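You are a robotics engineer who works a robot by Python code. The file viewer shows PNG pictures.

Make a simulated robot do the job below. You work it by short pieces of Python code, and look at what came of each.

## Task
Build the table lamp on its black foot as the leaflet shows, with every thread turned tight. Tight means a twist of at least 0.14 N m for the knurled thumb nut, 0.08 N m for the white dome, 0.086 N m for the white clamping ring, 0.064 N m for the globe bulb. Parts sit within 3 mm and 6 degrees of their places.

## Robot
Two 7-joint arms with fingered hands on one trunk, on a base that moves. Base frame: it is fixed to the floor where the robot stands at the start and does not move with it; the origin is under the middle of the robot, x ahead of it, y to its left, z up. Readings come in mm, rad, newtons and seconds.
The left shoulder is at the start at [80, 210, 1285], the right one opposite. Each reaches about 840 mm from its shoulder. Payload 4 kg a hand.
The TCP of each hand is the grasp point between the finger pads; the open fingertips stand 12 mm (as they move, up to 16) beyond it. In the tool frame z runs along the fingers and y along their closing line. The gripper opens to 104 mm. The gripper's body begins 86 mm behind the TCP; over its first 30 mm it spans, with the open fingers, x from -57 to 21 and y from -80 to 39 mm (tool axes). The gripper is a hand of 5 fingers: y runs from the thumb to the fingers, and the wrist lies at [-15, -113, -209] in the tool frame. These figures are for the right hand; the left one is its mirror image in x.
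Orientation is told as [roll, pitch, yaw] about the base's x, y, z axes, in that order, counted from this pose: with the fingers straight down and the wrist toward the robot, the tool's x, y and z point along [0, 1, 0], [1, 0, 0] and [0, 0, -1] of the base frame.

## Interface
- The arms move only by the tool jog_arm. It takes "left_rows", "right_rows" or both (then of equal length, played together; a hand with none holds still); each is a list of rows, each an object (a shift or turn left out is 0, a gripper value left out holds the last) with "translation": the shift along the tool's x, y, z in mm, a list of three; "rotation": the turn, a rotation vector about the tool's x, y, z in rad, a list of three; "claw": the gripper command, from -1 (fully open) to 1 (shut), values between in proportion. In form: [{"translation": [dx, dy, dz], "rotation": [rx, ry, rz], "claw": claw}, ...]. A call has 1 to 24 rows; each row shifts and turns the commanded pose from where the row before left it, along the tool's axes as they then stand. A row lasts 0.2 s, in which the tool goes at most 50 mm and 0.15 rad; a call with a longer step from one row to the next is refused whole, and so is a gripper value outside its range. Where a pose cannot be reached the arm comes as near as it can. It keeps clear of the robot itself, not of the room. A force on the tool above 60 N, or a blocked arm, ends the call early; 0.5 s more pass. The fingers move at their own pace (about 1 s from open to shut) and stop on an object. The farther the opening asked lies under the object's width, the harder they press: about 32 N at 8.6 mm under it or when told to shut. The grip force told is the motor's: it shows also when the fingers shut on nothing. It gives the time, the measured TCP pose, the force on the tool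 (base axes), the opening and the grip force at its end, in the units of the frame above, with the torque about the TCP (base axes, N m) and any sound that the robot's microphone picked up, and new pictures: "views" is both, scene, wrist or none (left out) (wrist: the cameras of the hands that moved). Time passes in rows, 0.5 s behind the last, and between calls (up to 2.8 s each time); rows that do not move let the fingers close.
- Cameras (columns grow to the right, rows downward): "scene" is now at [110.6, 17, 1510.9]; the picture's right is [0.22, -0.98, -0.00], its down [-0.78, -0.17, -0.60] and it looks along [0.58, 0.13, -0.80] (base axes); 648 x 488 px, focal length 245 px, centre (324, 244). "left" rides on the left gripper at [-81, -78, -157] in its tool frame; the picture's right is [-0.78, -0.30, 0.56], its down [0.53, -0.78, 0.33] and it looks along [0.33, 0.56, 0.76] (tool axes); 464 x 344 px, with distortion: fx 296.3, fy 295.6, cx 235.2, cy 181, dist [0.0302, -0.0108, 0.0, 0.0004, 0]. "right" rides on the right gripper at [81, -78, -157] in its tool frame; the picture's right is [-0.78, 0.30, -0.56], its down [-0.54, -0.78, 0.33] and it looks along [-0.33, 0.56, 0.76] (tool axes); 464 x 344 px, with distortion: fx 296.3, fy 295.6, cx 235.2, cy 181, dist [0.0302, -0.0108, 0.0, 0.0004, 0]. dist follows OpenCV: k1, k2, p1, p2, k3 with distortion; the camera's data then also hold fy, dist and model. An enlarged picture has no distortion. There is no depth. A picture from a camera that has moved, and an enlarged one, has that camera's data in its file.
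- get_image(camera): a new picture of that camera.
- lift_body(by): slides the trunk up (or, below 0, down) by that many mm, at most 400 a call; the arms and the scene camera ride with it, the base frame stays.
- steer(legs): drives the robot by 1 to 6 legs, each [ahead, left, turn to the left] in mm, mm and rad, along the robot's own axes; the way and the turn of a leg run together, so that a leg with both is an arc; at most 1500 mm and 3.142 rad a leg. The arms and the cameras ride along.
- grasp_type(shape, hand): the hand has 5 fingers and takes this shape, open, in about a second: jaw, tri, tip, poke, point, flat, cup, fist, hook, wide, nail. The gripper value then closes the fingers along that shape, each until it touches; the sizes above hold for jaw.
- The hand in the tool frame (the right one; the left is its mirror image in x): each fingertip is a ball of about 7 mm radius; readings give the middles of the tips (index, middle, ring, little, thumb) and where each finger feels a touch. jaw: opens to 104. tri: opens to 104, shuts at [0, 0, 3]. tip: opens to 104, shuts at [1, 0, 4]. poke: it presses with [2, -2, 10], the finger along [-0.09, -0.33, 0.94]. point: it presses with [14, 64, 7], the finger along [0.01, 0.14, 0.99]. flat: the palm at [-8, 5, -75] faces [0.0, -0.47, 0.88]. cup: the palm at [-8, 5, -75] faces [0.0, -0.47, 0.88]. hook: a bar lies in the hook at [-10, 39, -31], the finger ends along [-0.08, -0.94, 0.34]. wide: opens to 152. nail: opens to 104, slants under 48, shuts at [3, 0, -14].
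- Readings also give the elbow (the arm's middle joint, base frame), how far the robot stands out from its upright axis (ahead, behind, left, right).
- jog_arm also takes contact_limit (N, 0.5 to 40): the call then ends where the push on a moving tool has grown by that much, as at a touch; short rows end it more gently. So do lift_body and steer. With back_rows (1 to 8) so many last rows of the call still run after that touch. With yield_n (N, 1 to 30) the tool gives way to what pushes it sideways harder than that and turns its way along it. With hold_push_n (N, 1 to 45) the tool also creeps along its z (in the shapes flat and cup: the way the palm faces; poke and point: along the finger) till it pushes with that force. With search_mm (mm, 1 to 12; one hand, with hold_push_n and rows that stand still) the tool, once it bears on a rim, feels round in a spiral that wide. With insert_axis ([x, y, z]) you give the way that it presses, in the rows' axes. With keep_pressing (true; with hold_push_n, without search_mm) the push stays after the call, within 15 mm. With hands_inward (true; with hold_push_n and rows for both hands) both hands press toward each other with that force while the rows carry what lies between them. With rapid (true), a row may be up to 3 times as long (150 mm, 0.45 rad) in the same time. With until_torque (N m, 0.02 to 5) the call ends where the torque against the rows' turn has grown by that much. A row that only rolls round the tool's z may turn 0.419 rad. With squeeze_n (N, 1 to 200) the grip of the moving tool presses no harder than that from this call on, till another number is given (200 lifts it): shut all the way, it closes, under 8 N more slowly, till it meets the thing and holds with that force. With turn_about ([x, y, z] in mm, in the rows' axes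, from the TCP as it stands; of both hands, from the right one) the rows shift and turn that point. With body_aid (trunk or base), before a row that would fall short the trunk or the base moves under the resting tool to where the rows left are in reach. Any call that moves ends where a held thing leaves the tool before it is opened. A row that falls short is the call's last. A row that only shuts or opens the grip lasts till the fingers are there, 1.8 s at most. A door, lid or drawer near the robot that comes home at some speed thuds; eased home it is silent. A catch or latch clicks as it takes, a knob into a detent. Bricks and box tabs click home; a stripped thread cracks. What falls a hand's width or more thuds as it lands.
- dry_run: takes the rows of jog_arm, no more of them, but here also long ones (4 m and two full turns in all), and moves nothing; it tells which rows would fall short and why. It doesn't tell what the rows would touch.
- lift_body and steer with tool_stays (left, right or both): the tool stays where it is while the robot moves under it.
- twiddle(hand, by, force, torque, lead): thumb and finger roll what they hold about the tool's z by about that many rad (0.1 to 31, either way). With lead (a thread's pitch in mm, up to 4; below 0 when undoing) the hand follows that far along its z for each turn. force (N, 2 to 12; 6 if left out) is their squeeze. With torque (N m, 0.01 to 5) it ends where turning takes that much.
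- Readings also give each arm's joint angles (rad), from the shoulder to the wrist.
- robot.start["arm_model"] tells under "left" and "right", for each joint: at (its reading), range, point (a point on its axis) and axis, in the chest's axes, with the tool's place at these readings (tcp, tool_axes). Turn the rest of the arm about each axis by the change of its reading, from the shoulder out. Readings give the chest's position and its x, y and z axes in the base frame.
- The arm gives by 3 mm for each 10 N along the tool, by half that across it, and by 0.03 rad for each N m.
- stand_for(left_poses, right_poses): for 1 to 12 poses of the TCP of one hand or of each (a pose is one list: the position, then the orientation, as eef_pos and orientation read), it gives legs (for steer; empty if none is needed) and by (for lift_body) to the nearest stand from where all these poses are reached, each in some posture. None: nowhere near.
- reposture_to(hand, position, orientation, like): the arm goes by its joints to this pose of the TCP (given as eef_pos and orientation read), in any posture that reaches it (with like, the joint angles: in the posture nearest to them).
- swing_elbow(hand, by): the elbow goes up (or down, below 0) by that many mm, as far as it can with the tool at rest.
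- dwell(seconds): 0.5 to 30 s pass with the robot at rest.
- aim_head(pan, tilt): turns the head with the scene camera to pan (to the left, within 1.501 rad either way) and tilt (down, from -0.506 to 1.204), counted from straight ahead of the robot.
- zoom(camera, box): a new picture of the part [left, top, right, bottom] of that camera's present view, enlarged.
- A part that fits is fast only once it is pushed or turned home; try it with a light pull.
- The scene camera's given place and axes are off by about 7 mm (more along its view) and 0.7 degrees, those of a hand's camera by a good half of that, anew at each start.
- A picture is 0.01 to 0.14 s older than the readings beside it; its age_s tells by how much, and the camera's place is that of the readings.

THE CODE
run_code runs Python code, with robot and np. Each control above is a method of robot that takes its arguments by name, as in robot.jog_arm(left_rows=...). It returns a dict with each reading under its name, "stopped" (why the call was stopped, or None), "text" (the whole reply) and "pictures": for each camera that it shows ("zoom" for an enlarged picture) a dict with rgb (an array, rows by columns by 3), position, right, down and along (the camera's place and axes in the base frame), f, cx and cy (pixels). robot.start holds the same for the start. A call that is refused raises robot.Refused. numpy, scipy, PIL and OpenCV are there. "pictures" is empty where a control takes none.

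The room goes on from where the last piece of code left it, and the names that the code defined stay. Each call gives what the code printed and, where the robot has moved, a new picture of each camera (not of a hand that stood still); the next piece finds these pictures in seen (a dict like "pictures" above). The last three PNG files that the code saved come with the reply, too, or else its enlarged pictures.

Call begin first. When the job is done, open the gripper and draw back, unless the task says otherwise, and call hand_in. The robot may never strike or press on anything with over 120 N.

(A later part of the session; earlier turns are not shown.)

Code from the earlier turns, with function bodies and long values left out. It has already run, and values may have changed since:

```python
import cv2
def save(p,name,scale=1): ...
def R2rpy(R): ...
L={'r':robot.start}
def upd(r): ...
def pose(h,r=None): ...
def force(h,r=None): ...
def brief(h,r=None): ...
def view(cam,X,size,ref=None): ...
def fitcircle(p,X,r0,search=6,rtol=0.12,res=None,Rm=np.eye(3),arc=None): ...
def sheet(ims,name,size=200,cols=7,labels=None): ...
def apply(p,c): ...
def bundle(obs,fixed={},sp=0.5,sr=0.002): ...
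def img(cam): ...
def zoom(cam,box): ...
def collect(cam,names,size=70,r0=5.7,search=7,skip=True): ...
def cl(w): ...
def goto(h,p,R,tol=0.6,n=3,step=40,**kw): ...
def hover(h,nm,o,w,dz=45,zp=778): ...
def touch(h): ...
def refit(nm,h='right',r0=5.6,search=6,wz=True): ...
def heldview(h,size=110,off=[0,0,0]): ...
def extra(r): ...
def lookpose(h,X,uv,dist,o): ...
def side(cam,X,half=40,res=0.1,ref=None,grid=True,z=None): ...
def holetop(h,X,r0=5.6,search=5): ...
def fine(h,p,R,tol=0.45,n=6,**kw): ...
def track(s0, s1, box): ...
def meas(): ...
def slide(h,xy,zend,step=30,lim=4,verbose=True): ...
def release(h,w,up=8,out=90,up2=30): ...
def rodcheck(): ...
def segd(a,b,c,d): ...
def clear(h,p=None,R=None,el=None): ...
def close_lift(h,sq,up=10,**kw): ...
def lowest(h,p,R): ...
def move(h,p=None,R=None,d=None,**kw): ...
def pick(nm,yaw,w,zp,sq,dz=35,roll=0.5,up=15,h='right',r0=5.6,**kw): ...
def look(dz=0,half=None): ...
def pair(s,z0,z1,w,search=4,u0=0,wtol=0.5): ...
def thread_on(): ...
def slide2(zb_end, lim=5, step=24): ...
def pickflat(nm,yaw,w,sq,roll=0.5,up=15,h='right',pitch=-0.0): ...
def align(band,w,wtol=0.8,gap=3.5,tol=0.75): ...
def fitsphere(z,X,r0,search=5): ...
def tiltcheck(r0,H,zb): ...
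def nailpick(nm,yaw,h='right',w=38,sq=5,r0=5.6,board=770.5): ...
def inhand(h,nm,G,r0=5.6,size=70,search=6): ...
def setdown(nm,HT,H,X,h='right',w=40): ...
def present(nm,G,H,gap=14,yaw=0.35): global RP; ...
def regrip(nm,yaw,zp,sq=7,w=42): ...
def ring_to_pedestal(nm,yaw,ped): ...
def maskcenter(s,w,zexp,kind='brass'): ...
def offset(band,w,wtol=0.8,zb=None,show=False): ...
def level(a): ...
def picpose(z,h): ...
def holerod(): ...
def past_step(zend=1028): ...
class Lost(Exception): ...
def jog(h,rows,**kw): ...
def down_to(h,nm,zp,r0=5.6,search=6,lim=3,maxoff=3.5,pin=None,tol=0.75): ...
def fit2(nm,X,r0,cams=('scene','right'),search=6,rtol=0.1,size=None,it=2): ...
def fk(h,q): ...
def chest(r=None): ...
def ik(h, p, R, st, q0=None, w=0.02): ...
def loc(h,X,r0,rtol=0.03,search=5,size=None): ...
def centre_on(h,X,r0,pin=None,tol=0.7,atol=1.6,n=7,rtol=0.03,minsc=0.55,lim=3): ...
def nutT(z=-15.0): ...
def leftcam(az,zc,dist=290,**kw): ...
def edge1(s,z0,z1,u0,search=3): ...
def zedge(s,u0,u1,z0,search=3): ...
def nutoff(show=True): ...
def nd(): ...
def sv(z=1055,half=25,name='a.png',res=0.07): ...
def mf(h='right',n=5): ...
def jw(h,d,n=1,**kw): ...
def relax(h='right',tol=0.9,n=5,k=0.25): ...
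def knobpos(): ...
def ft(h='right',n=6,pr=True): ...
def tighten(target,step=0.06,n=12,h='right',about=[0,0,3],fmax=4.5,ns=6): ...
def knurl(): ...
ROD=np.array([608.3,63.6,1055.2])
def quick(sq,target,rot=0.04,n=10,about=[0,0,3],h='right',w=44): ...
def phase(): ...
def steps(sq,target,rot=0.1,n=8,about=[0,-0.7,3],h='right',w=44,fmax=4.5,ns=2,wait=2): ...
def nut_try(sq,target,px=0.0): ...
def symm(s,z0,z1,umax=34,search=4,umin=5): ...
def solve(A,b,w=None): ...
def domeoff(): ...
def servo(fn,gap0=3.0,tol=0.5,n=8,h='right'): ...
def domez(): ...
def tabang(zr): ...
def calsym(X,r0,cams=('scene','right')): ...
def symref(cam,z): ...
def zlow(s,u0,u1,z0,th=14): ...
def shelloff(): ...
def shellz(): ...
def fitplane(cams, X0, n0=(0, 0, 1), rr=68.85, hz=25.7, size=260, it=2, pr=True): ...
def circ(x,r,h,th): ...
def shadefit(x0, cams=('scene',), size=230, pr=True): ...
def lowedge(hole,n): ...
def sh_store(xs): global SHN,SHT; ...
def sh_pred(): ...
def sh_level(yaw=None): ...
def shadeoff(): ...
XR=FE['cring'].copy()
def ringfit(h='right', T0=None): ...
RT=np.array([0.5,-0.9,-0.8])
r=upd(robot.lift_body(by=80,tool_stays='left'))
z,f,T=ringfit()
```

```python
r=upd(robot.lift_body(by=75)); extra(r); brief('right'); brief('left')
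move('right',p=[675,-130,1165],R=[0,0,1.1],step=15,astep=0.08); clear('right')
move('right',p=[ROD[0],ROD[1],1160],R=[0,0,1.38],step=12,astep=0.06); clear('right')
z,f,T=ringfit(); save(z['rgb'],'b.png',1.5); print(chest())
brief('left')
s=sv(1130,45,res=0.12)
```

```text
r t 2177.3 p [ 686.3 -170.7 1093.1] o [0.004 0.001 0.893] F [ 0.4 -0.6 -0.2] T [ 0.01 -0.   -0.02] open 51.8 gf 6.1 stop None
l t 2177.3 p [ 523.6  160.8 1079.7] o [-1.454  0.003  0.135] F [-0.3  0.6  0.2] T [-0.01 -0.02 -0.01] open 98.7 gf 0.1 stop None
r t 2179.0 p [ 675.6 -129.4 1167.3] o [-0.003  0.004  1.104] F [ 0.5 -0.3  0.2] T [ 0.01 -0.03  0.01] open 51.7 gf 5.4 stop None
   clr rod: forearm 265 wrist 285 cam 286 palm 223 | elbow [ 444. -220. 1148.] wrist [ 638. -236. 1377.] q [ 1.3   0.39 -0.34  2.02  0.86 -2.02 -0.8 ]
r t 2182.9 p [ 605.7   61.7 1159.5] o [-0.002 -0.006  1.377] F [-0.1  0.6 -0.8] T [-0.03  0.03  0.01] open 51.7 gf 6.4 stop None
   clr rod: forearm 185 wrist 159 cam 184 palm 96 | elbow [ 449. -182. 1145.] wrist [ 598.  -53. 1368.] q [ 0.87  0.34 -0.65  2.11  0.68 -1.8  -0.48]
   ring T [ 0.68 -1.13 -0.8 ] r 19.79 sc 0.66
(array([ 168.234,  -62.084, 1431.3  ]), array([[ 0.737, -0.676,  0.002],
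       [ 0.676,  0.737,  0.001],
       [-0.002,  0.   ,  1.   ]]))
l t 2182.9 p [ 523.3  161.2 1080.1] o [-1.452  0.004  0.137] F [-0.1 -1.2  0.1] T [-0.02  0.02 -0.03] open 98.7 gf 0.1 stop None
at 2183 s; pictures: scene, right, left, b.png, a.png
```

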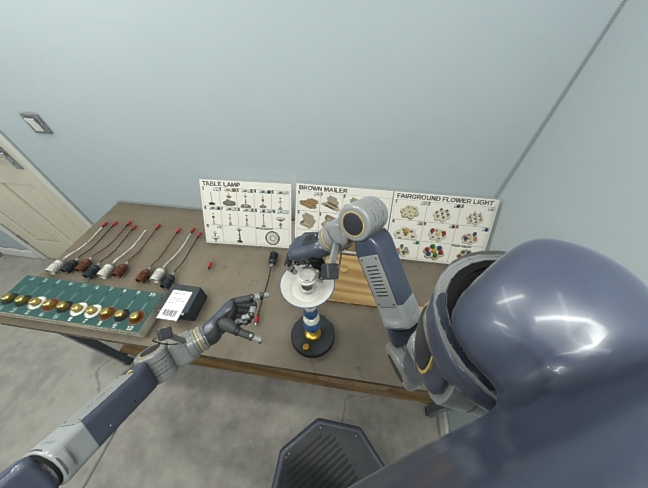

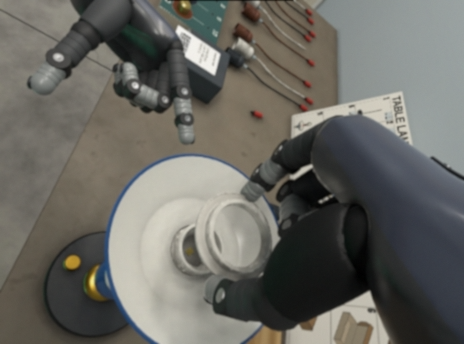

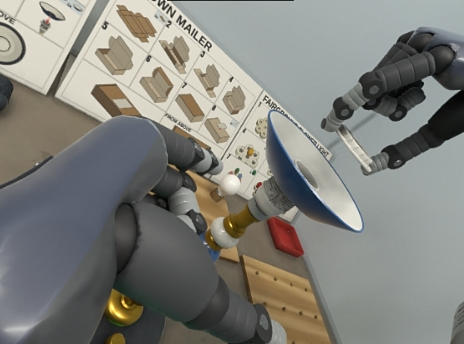

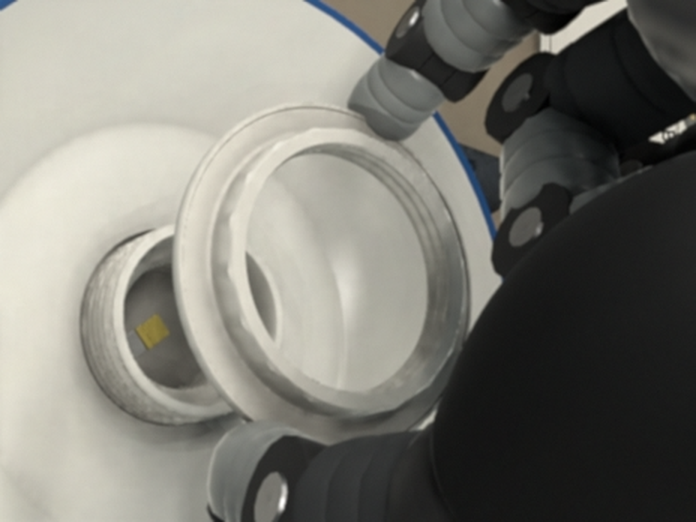

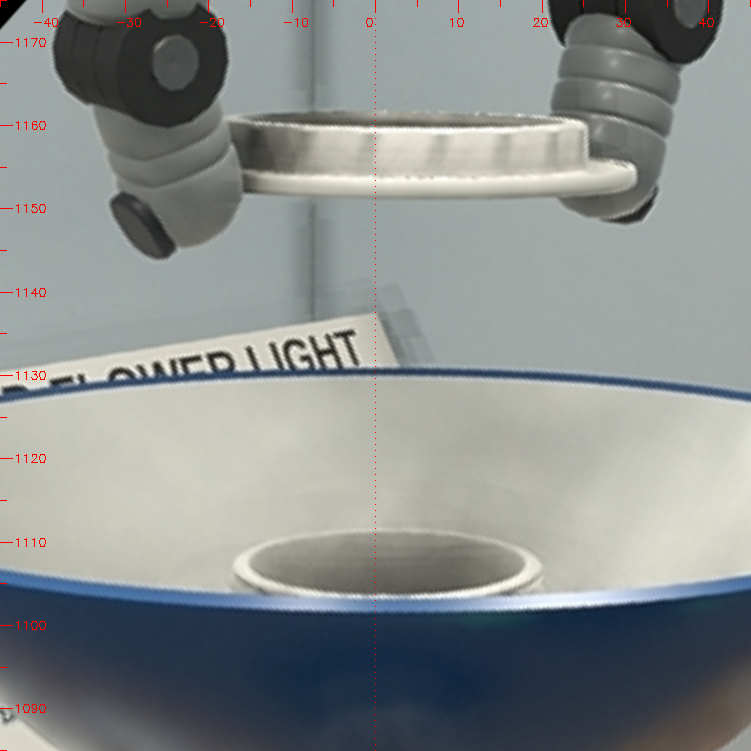

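```python
leftcam(128,1250,300)
p,R=pose('left'); print([np.round(np.hypot(*(p+R@np.array(t)-ROD)[:2])) for t in L['r']['left_fingertips']])
s=sv(1125,45,res=0.12)
z=view('scene',[ROD[0],ROD[1],1125],170); save(z['rgb'],'b.png',1.3)
```

```text
l t 2184.1 p [ 515.2  171.3 1156.5] o [-1.449  0.005  0.134] F [ 0.3  1.8 -0.2] T [ 0.   -0.01  0.  ] open 98.7 gf 0.0 stop None
   clr rod: forearm 328 wrist 267 cam 292 palm 197 | elbow [ 100.  407. 1286.] wrist [ 375.  364. 1168.] q [ 0.7   1.04 -1.94  1.33 -0.13  0.74  2.52]
[np.float64(119.0), np.float64(186.0), np.float64(197.0), np.float64(204.0), np.float64(179.0)]
at 2184 s; pictures: scene, left, a.png, b.png
```

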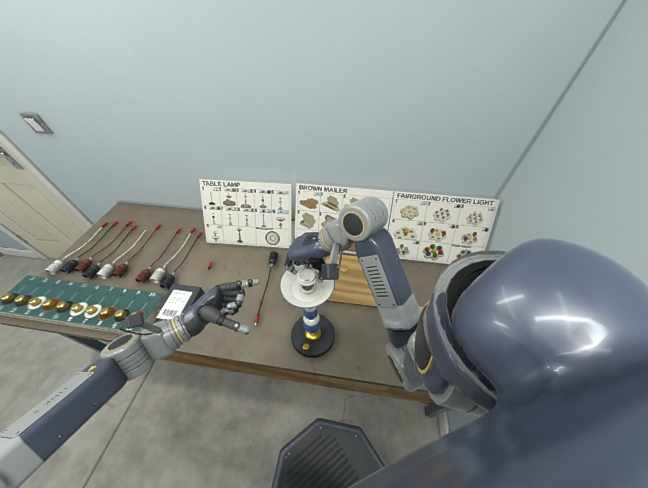

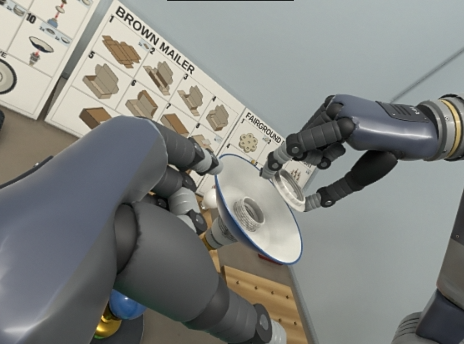

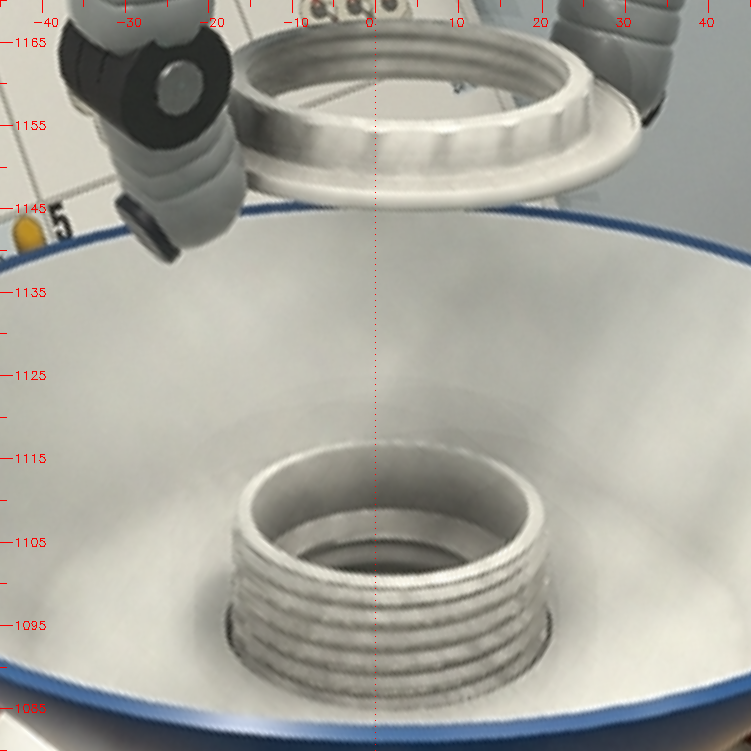

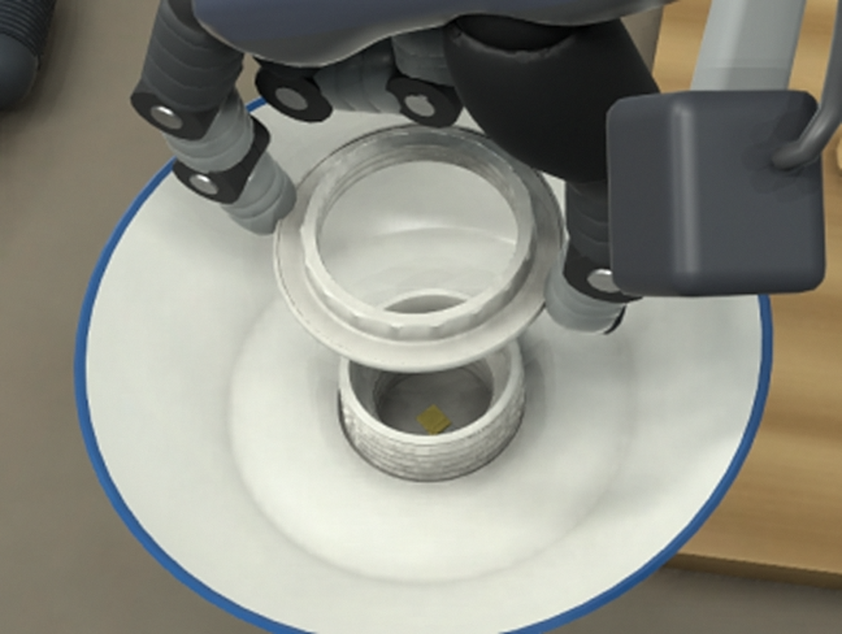

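```python
TUBE=np.array([ROD[0],ROD[1],1108.0])
BI={}
def tubeb(cams=('left','scene','right')):
    vis=[]
    for c in cams:
        z=view(c,TUBE+[0,0,15],130); f=fitcircle(z,TUBE,16.7,search=6,rtol=0.02,res=0.12); BI[c]=f['X']-TUBE; vis.append(f['vis'])
        print('  tube',c,BI[c].round(2),'r %.2f sc %.2f'%(f['r'],f['score']))
    save(np.hstack([cv2.resize(v,(330,330)) for v in vis]),'b.png')
def ringoff(X0=None,cams=('left','scene'),pr=True):
    p,R=pose('right'); X=p+R@RT if X0 is None else np.array(X0,float)
    zs={c:view(c,(X+TUBE)/2,130) for c in cams}
    for it in range(2):
        A=np.zeros((3,3)); b=np.zeros(3); vis=[]; sc=[]; rs=[]
        for c in cams:
            z=zs[c]; f=fitcircle(z,X+BI[c],19.6,search=6 if it==0 else 3,rtol=0.015,res=0.12); vis.append(f['vis']); sc.append(round(f['score'],2))
            Y=f['X']-BI[c]; d=f['X']-z['position']; d/=np.linalg.norm(d); M=np.eye(3)-np.outer(d,d); A+=M; b+=M@Y; rs.append((M,Y))
        X=np.linalg.solve(A,b)
    e=[round(float(np.linalg.norm(M@(X-Y))),2) for M,Y in rs]
    print('  ring-tube',(X-TUBE).round(2),'bottom gap %.1f'%(X[2]-6.8-TUBE[2]),'sc',sc,'res',e,'| fk',(p+R@RT-TUBE).round(1))
    save(np.hstack([cv2.resize(v,(330,330)) for v in vis]),'c.png'); return X
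tubeb(); X=ringoff(cams=('left','scene'))
```

```text
tube left [ 0.36 -3.25  0.  ] r 16.79 sc 0.94
  tube scene [-0.16 -0.86  0.  ] r 16.74 sc 0.59
  tube right [-1.23 -1.7   0.  ] r 16.66 sc 0.55
  ring-tube [-3.68 -1.05 52.41] bottom gap 45.6 sc [0.56, 0.74] res [1.53, 1.53] | fk [-2.5 -1.5 51.8]
at 2184 s; pictures: b.png, c.png
```

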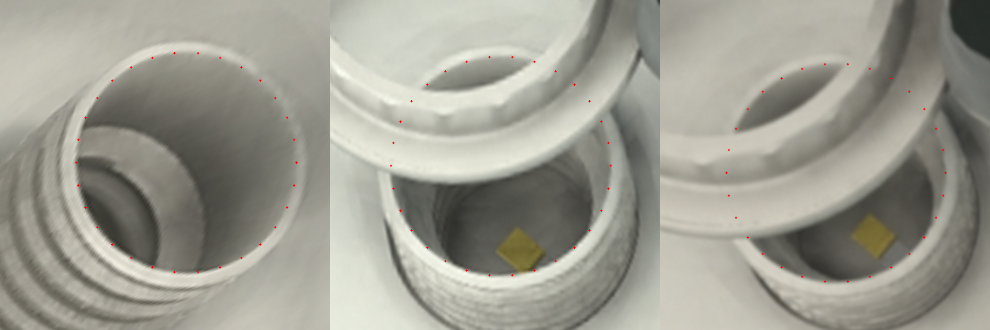

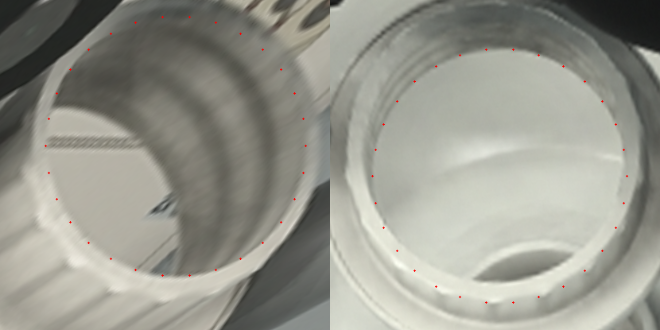

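```python
move('right',d=[2.5,0.8,-33],step=5)
s=sv(1112,36,res=0.09)
z=view('scene',[ROD[0],ROD[1],1115],110); z2=view('right',[ROD[0],ROD[1],1115],110); save(np.hstack([z['rgb'],cv2.resize(z2['rgb'],(658,488))]),'b.png')
X=ringoff(cams=('left','scene'))
```

```text
r t 2185.9 p [ 610.    63.2 1127.8] o [-0.002 -0.006  1.377] F [0. 0. 0.] T [0.01 0.02 0.02] open 51.7 gf 5.9 stop None
  ring-tube [ 0.72  0.08 21.17] bottom gap 14.4 sc [0.68, 0.74] res [0.06, 0.06] | fk [ 2.   0.1 20.6]
at 2186 s; pictures: scene, right, a.png, b.png, c.png
```

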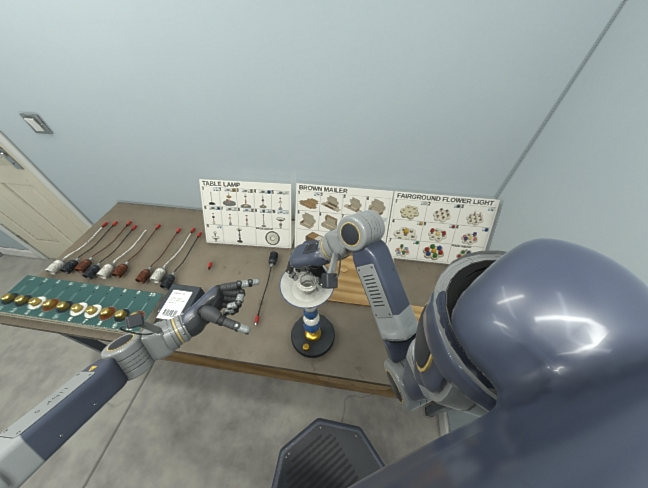

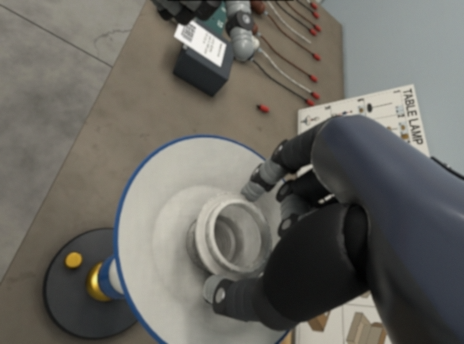

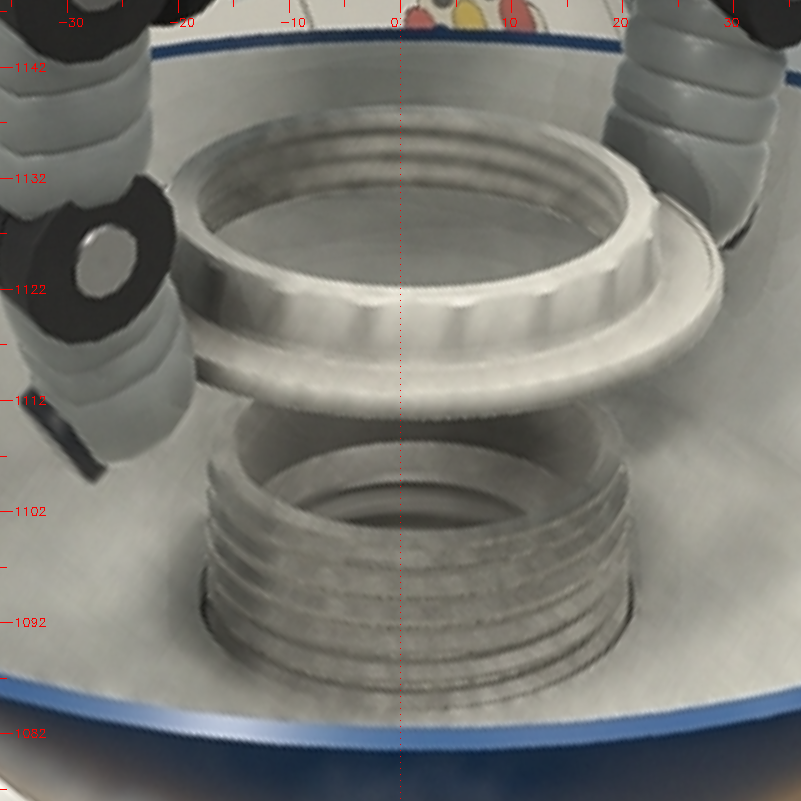

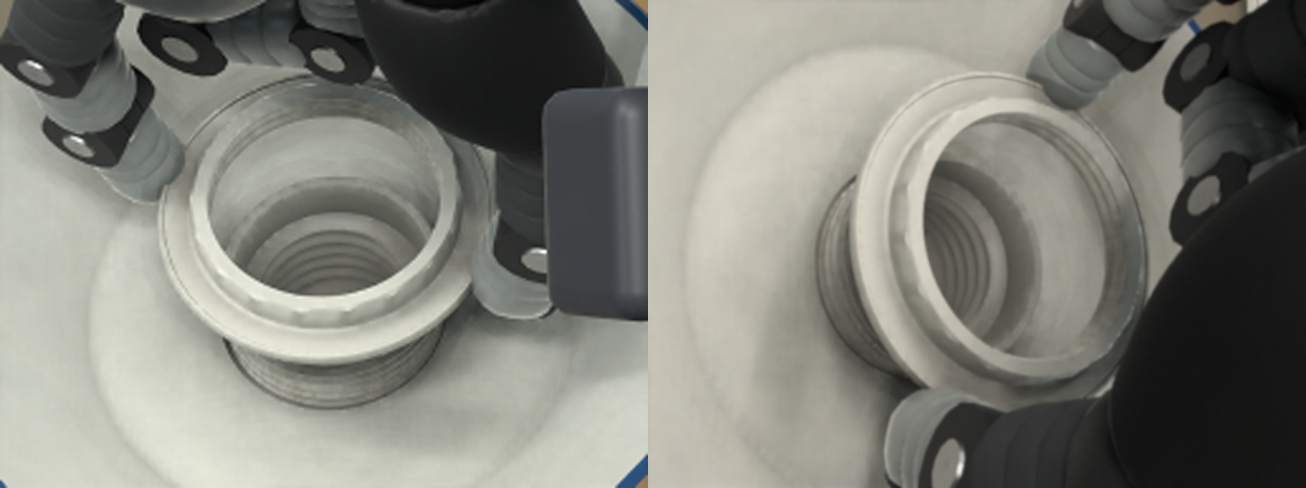

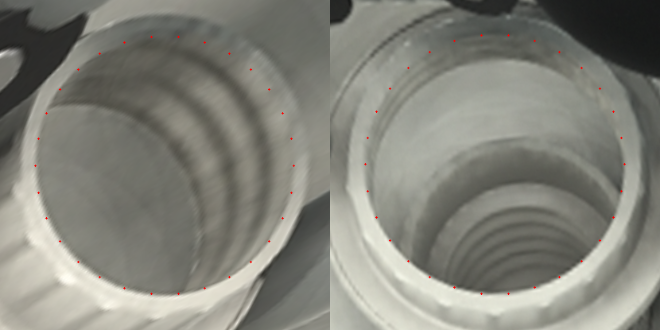

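```python
def rfn():
    X=ringoff(); d=X-TUBE; return d[:2],d[2]-6.8
print(servo(rfn,gap0=2.5,tol=0.4,n=8)); brief('right')
s=sv(1108,36,res=0.09)
```

```text
ring-tube [ 0.71  0.07 21.17] bottom gap 14.4 sc [0.68, 0.75] res [0.06, 0.06] | fk [ 2.   0.1 20.6]
  ring-tube [ 0.82 -0.07  9.8 ] bottom gap 3.0 sc [0.75, 0.81] res [0.04, 0.04] | fk [ 1.2 -0.7  9.8]
  ring-tube [-0.03 -0.51  9.15] bottom gap 2.4 sc [0.75, 0.82] res [0.06, 0.06] | fk [-0.4 -1.7  7.9]
  ring-tube [0.04 0.76 9.47] bottom gap 2.7 sc [0.74, 0.77] res [0.01, 0.01] | fk [-0.9  0.9  8.1]
  ring-tube [ 0.08 -0.34  8.62] bottom gap 1.8 sc [0.76, 0.83] res [0.02, 0.02] | fk [-0.7 -1.4  8.1]
True
r t 2188.5 p [ 607.3   61.7 1115.3] o [-0.002 -0.006  1.377] F [-0.2  0.7  0.1] T [-0.01 -0.02 -0.03] open 51.7 gf 5.4 stop None
at 2189 s; pictures: scene, right, c.png, a.png
```

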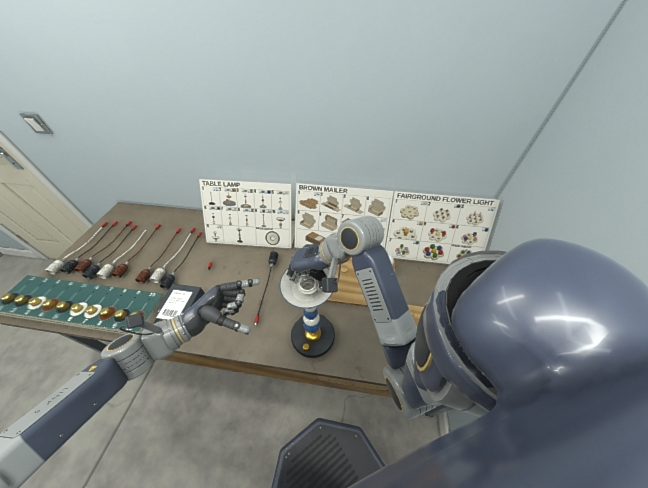

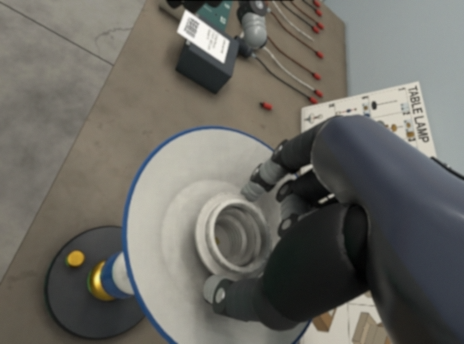

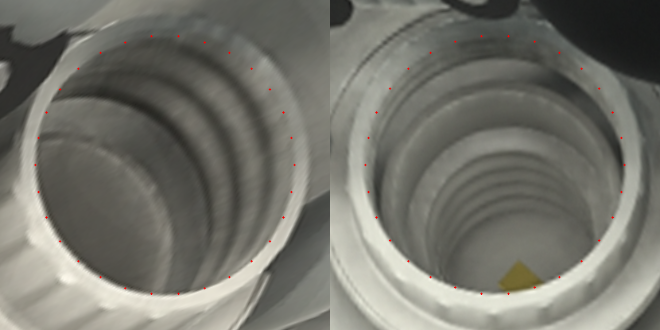

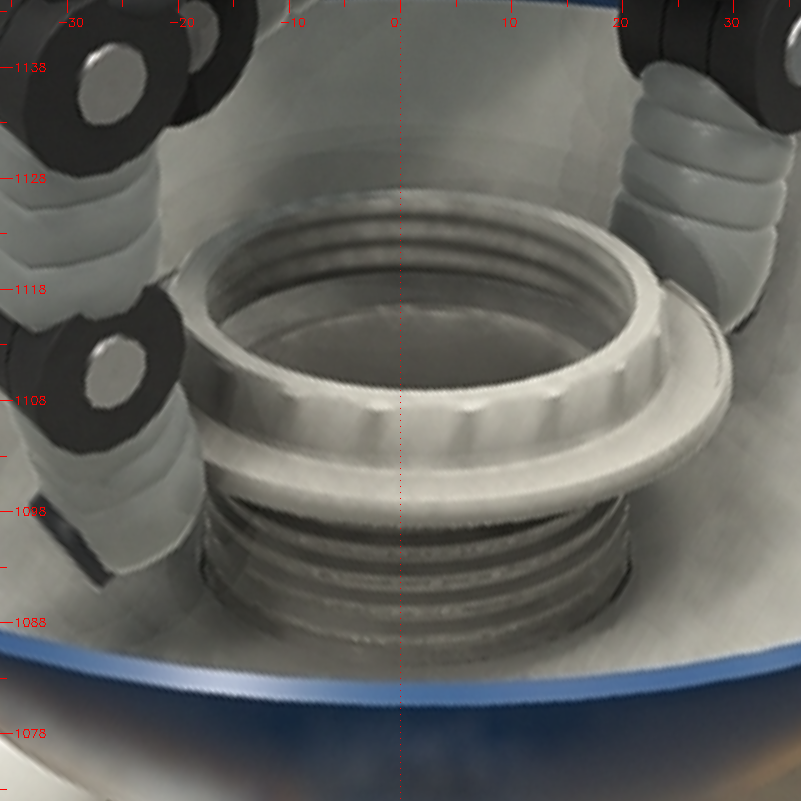

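```python
r=jw('right',[0,0,-7],n=12,contact_limit=1.5); brief('right'); touch('right'); mf('right')
X=ringoff(); s=sv(1108,36,res=0.09)
```

```text
r t 2191.6 p [ 608.2   62.4 1109.1] o [-0.002 -0.006  1.377] F [-0.3  0.9 -1.2] T [-0.   -0.03  0.  ] open 51.5 gf 5.7 stop None
   touch [[-0.1, 28.3, 4.3], None, None, None, [1.5, -28.8, 2.6]] tips [-0.3, 32.5, 3.2] [0.1, -34.3, 2.7]
   mean F [-0.12  0.01 -0.25] p [ 608.1   62.5 1109.1]
  ring-tube [ 0.01 -0.17  2.63] bottom gap -4.2 sc [0.78, 0.94] res [0.02, 0.02] | fk [ 0.1 -0.6  1.9]
at 2193 s; pictures: scene, right, c.png, a.png
```

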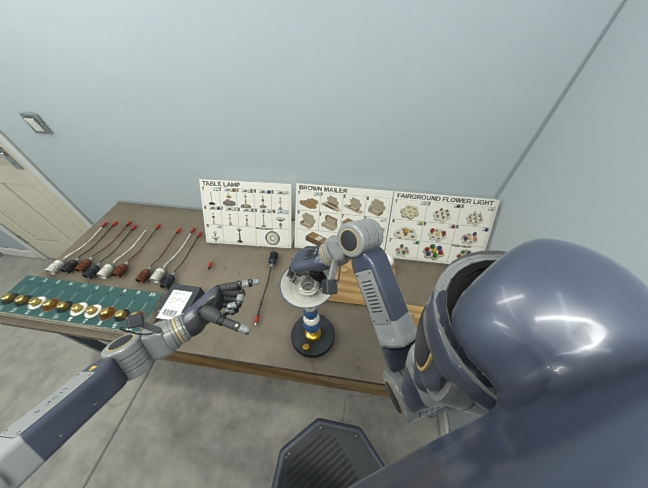

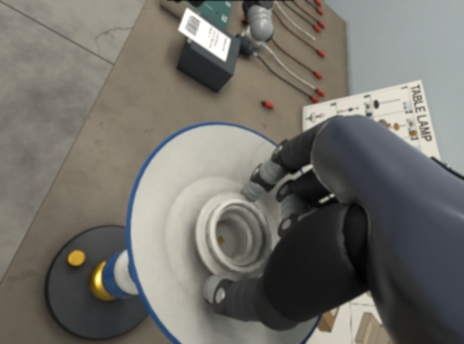

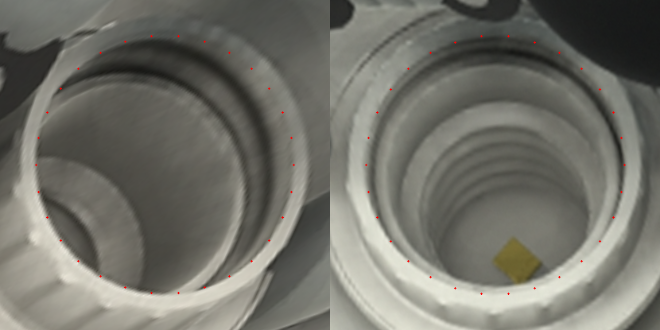

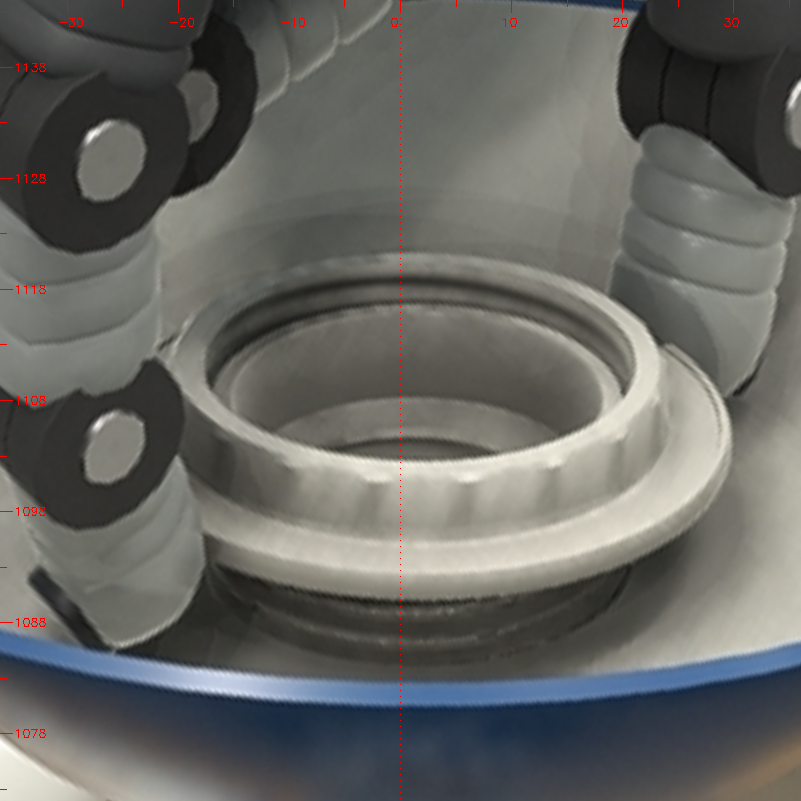

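```python
r=jw('right',[0,0,-3],n=8,contact_limit=1.2); brief('right'); touch('right'); mf('right')
X=ringoff(); s=sv(1108,36,res=0.09)
```

```text
r t 2194.2 p [ 607.7   63.2 1106.8] o [-0.002 -0.006  1.377] F [-0.1 -0.5  0.1] T [0.   0.03 0.01] open 51.5 gf 6.3 stop stopped in row 5 (right hand): the force on the tool changed by as much as was asked; the commanded pose now lies on the row's line, as far along as the tool got
   touch [[-0.3, 26.3, 4.2], None, None, None, [1.0, -28.3, 3.3]] tips [-0.3, 32.5, 3.2] [0.1, -34.3, 2.7]
   mean F [-0.12 -0.29 -0.25] p [ 607.7   63.2 1106.8]
  ring-tube [0.33 0.29 0.31] bottom gap -6.5 sc [0.75, 0.98] res [0.2, 0.2] | fk [-0.3  0.1 -0.4]
at 2195 s; pictures: scene, c.png, a.png
```

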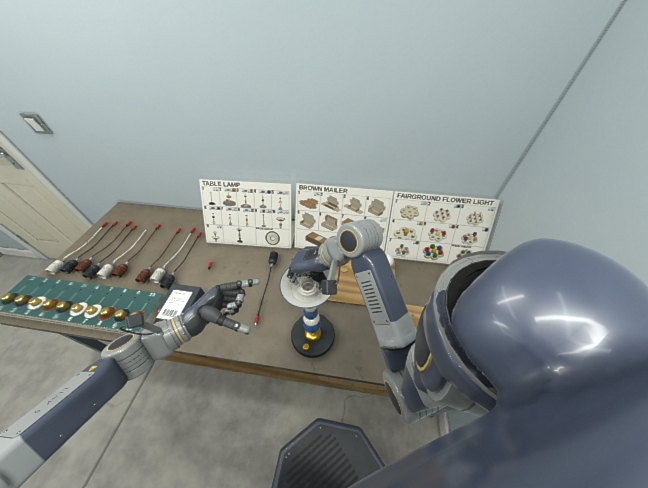

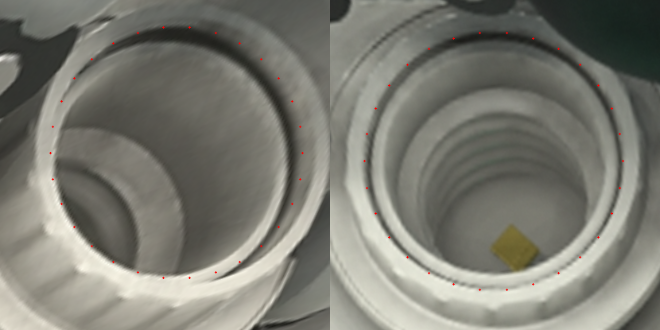

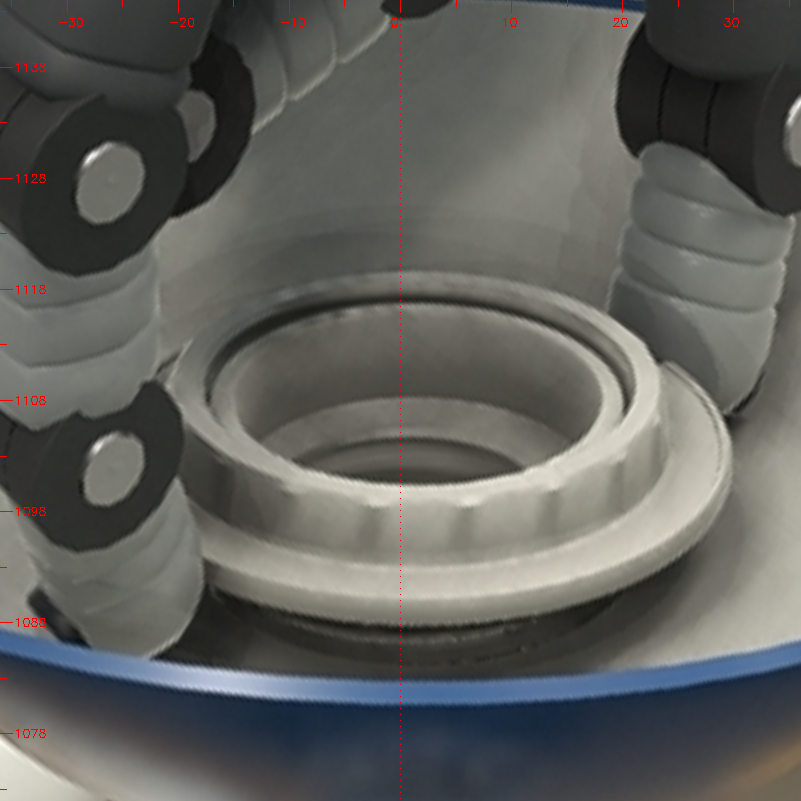

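```python
r=jw('right',[0,0,-2],n=6,contact_limit=2); brief('right'); touch('right'); mf('right')
X=ringoff(); s=sv(1108,36,res=0.09)
```

```text
r t 2196.8 p [ 607.6   62.8 1106.3] o [-0.002 -0.006  1.377] F [-0.5 -0.2  1.5] T [-0.02  0.02  0.02] open 51.8 gf 6.0 stop stopped in row 5 (right hand): the force on the tool changed by as much as was asked; the commanded pose now lies on the row's line, as far along as the tool got
   touch [[0.4, 27.8, 4.1], None, None, None, [1.0, -30.8, 3.4]] tips [-0.3, 32.5, 3.2] [0.1, -34.3, 2.7]
   mean F [0.06 0.73 1.4 ] p [ 607.6   62.8 1106.3]
  ring-tube [ 0.11  0.09 -0.7 ] bottom gap -7.5 sc [0.74, 0.98] res [0.52, 0.52] | fk [-0.4 -0.3 -0.9]
at 2198 s; pictures: scene, c.png, a.png
```

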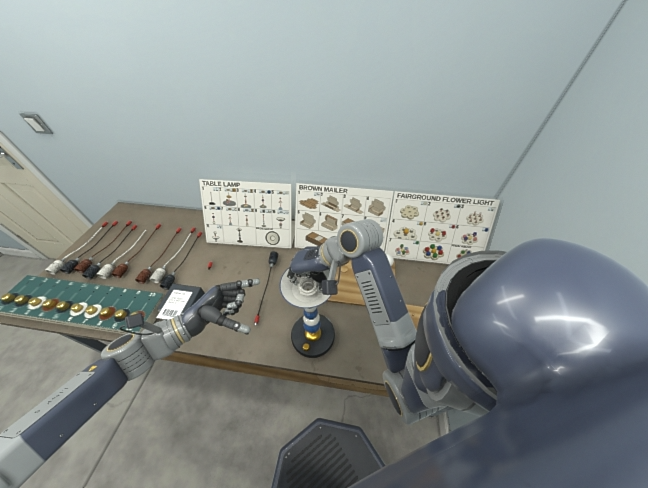

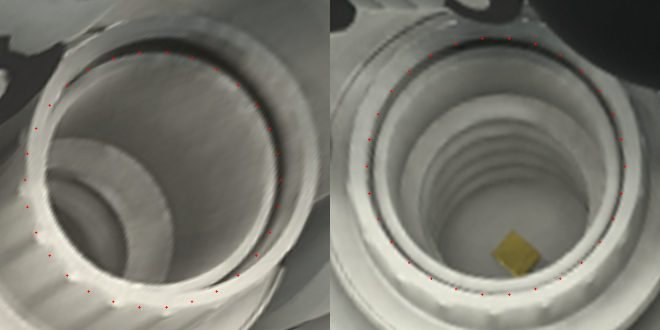

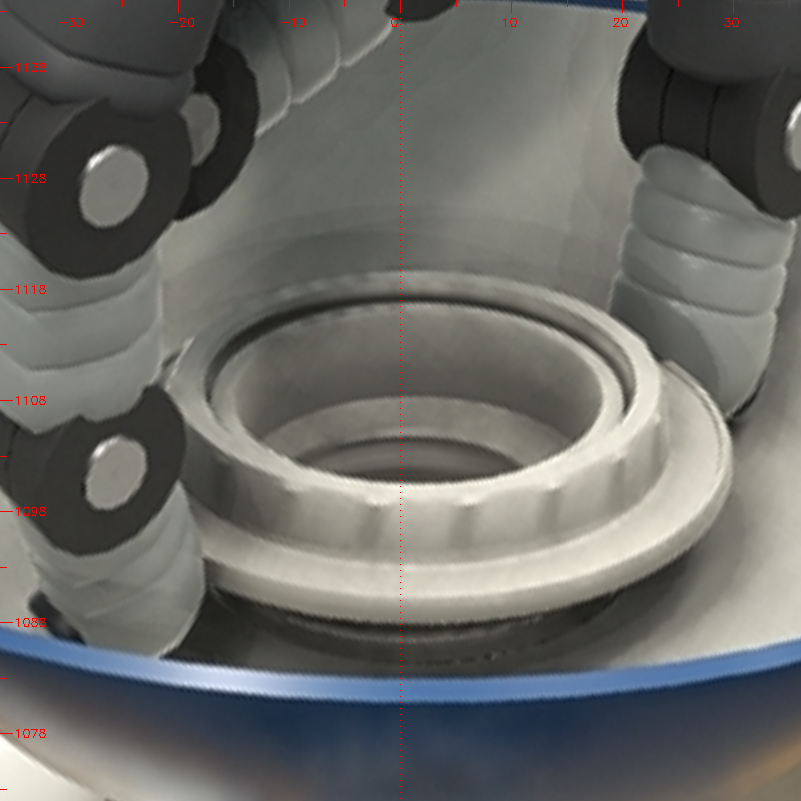

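```python
def rd(ns=2,h='right'):
    r=L['r']; F,T=force(h); p,R=pose(h); Ts=[T[2]]; Fs=[F]
    for i in range(ns): jog(h,[{}]); F,T=force(h); Ts.append(T[2]); Fs.append(F)
    Ft=R.T@np.mean(Fs,0); r=L['r']
    print('   yaw %.2f z %.1f Tz'%(R2rpy(R)[2],p[2]),np.round(Ts,2),'mean %.3f'%np.mean(Ts),'Ftool',Ft.round(1),'gf',r[h+'_gripper_force'],'open',r[h+'_opening'],'touch',[t for t in (r.get(h+'_touch') or []) if t])
    return np.mean(Ts),Ft
for i in range(6):
    jog('right',[{'rotation':[0,0,0.06]}]*2,turn_about=[0.7,-1.0,3]); T,F=rd()
    if np.hypot(*F[:2])>3 or T>0.06: break
s=sv(1108,36,res=0.09)
```

```text
yaw 1.26 z 1107.4 Tz [0.04 0.03 0.  ] mean 0.023 Ftool [ 0.4  1.9 -0. ] gf 6.1 open 51.6 touch [[0.0, 28.3, 4.4], [0.5, -28.1, 3.2]]
   yaw 1.14 z 1107.4 Tz [0.02 0.02 0.03] mean 0.023 Ftool [0.8 2.1 0.3] gf 6.0 open 51.6 touch [[0.3, 28.9, 3.6], [1.1, -27.9, 2.9]]
   yaw 1.02 z 1107.7 Tz [ 0.02 -0.01  0.01] mean 0.007 Ftool [ 0.2  0.6 -0.3] gf 6.3 open 51.5 touch [[-0.6, 28.2, 3.9], [-0.5, -27.5, 3.0]]
   yaw 0.90 z 1107.4 Tz [0.03 0.03 0.01] mean 0.023 Ftool [1.6 1.4 0.4] gf 6.4 open 51.5 touch [[0.0, 27.8, 4.4], [0.6, -28.4, 2.5]]
   yaw 0.78 z 1107.7 Tz [0.01 0.01 0.01] mean 0.010 Ftool [1.6 1.6 0.7] gf 5.7 open 51.5 touch [[0.8, 27.9, 4.3], [0.8, -27.9, 3.6]]
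   yaw 0.66 z 1107.4 Tz [0.01 0.   0.  ] mean 0.003 Ftool [1.  1.6 0.6] gf 5.9 open 51.5 touch [[0.0, 28.1, 3.6], [0.6, -28.1, 2.9]]
at 2206 s; pictures: scene, right, a.png
```

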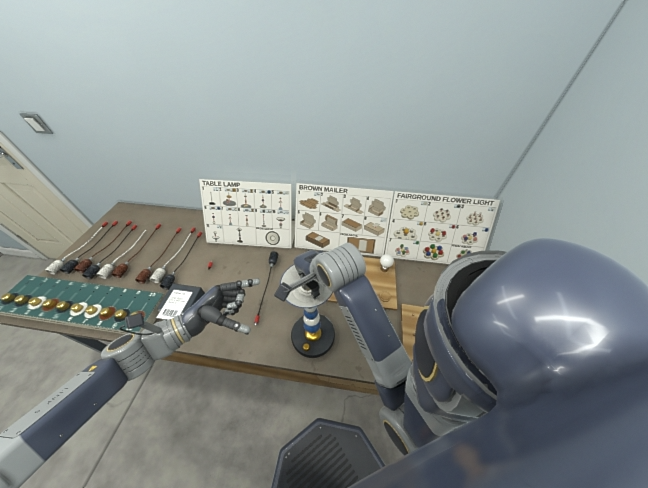

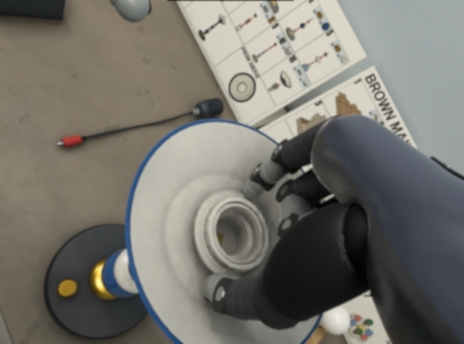

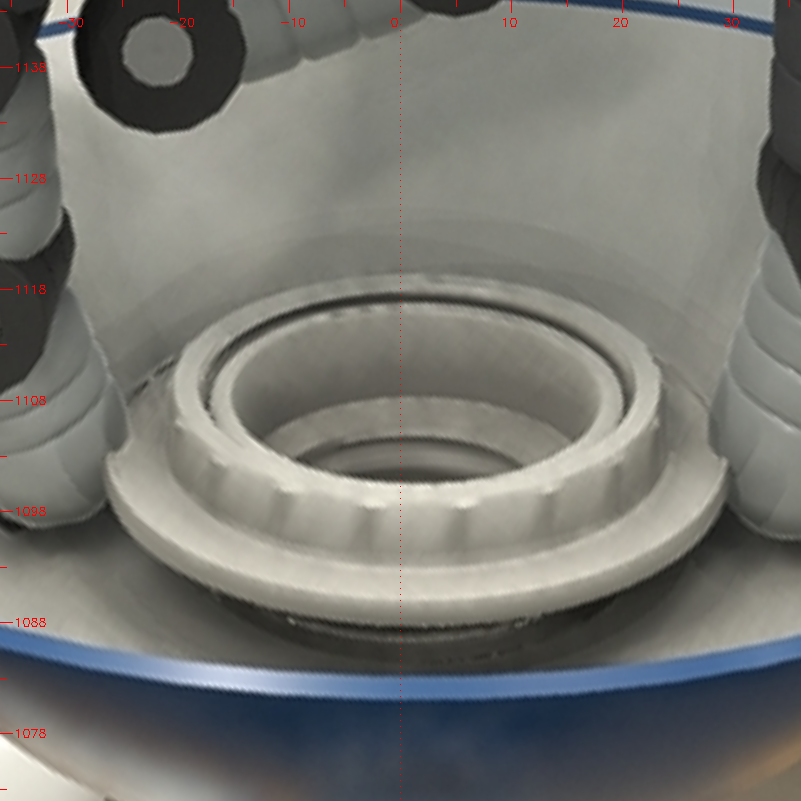

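```python
jog('right',[{'claw':cl(59)}]); brief('right'); touch('right')
s=sv(1108,45,res=0.11,name='b.png')
jw('right',[0,0,10],n=4); brief('right')
jog('right',[{'claw':cl(48)}]); brief('right'); touch('right')
s=sv(1108,45,res=0.11)
```

```text
r t 2207.3 p [ 608.5   59.5 1107.1] o [-0.003 -0.005  0.664] F [0.8 1.1 1.4] T [ 0.02 -0.01  0.01] open 61.2 gf 0.0 stop None
   touch [None, None, None, None, [3.6, -40.3, 12.4]] tips [0.0, 37.8, 4.0] [0.8, -36.9, 3.8]
r t 2208.6 p [ 610.3   61.5 1116.8] o [-0.003 -0.005  0.664] F [ 0.5 -0.6 -0.2] T [ 0.05 -0.    0.03] open 61.4 gf 0.0 stop None
r t 2209.6 p [ 610.3   61.5 1116.7] o [-0.003 -0.005  0.664] F [ 0.6 -0.2 -0.2] T [0.04 0.01 0.01] open 48.5 gf 0.0 stop None
   touch None tips [-0.6, 31.9, 4.0] [0.5, -31.8, 3.5]
at 2210 s; pictures: scene, right, b.png, a.png
```

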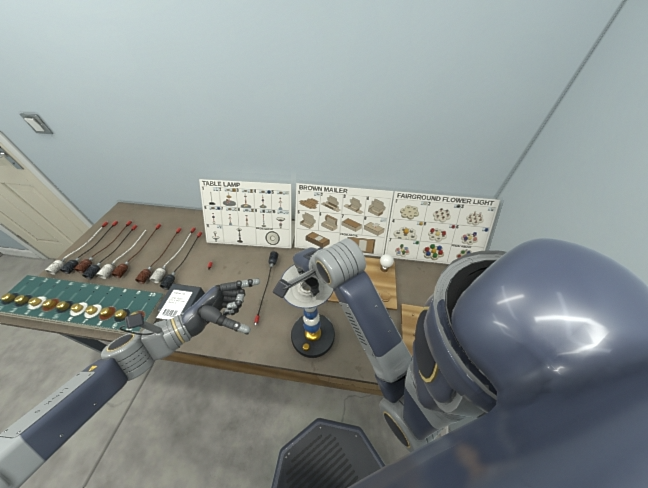

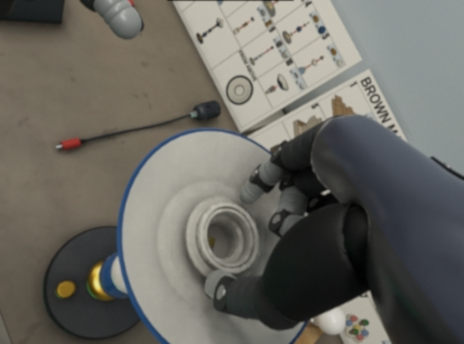

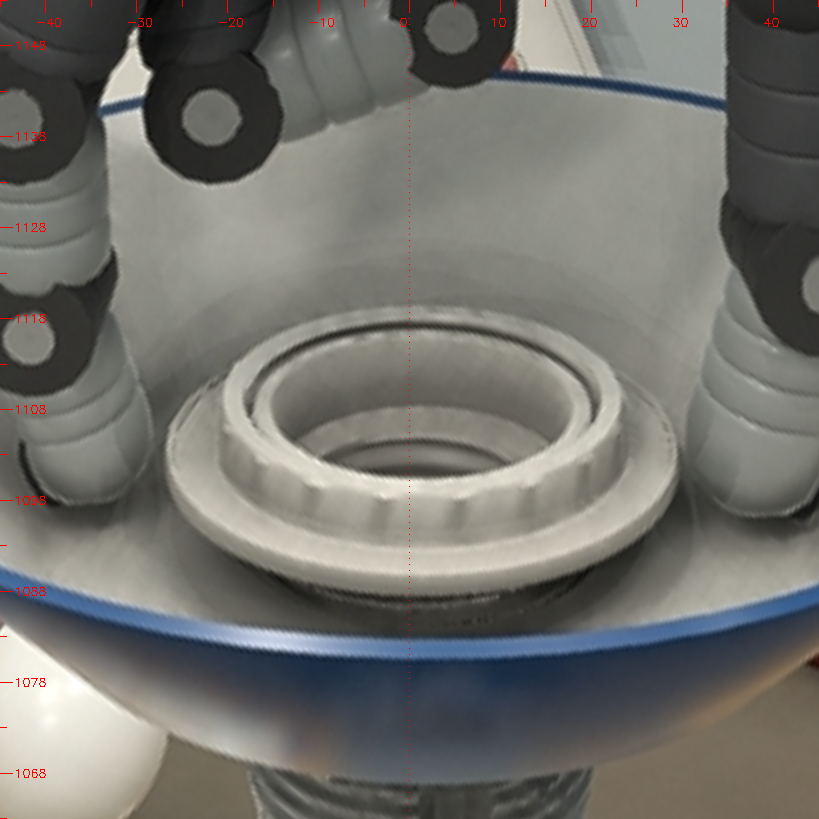

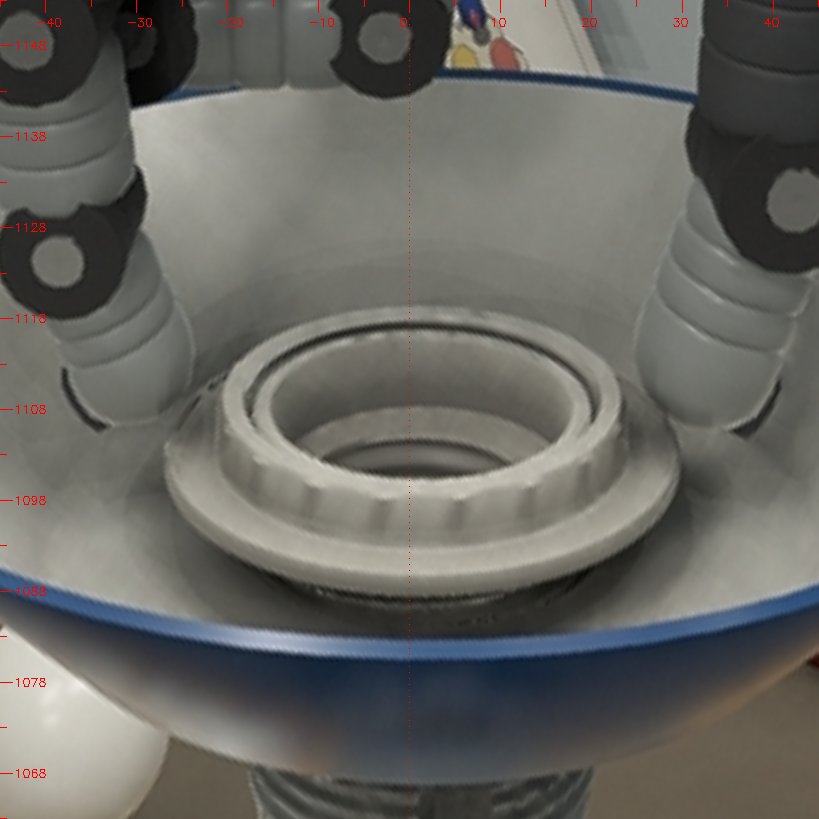

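```python
def tubeT(pr=True):
    f=loc('right',TUBE,16.7,rtol=0.02,size=100)
    if pr: print('   tube in tool',f['T'].round(1),'r %.2f sc %.2f'%(f['r'],f['score']))
    return f
ok,f=centre_on('right',TUBE,16.7,pin=np.array([0.5,-0.3,3]),tol=0.5,atol=0.7,rtol=0.02,n=6); print(ok,f['T'].round(1))
save(f['vis'],'b.png')
s=sv(1108,45,res=0.11); brief('right')
```

```text
tool-frame off [ 2.6 -1.9  5.3] r 16.60 sc 0.94
   tool-frame off [ 0.5 -0.3  5.1] r 16.63 sc 0.92
True [ 1.  -0.6  8.1]
r t 2210.1 p [ 606.6   63.  1116.1] o [-0.003 -0.005  0.664] F [ 0.4 -0.1 -0.1] T [0.01 0.   0.02] open 48.4 gf 0.1 stop None
at 2210 s; pictures: scene, b.png, a.png
```

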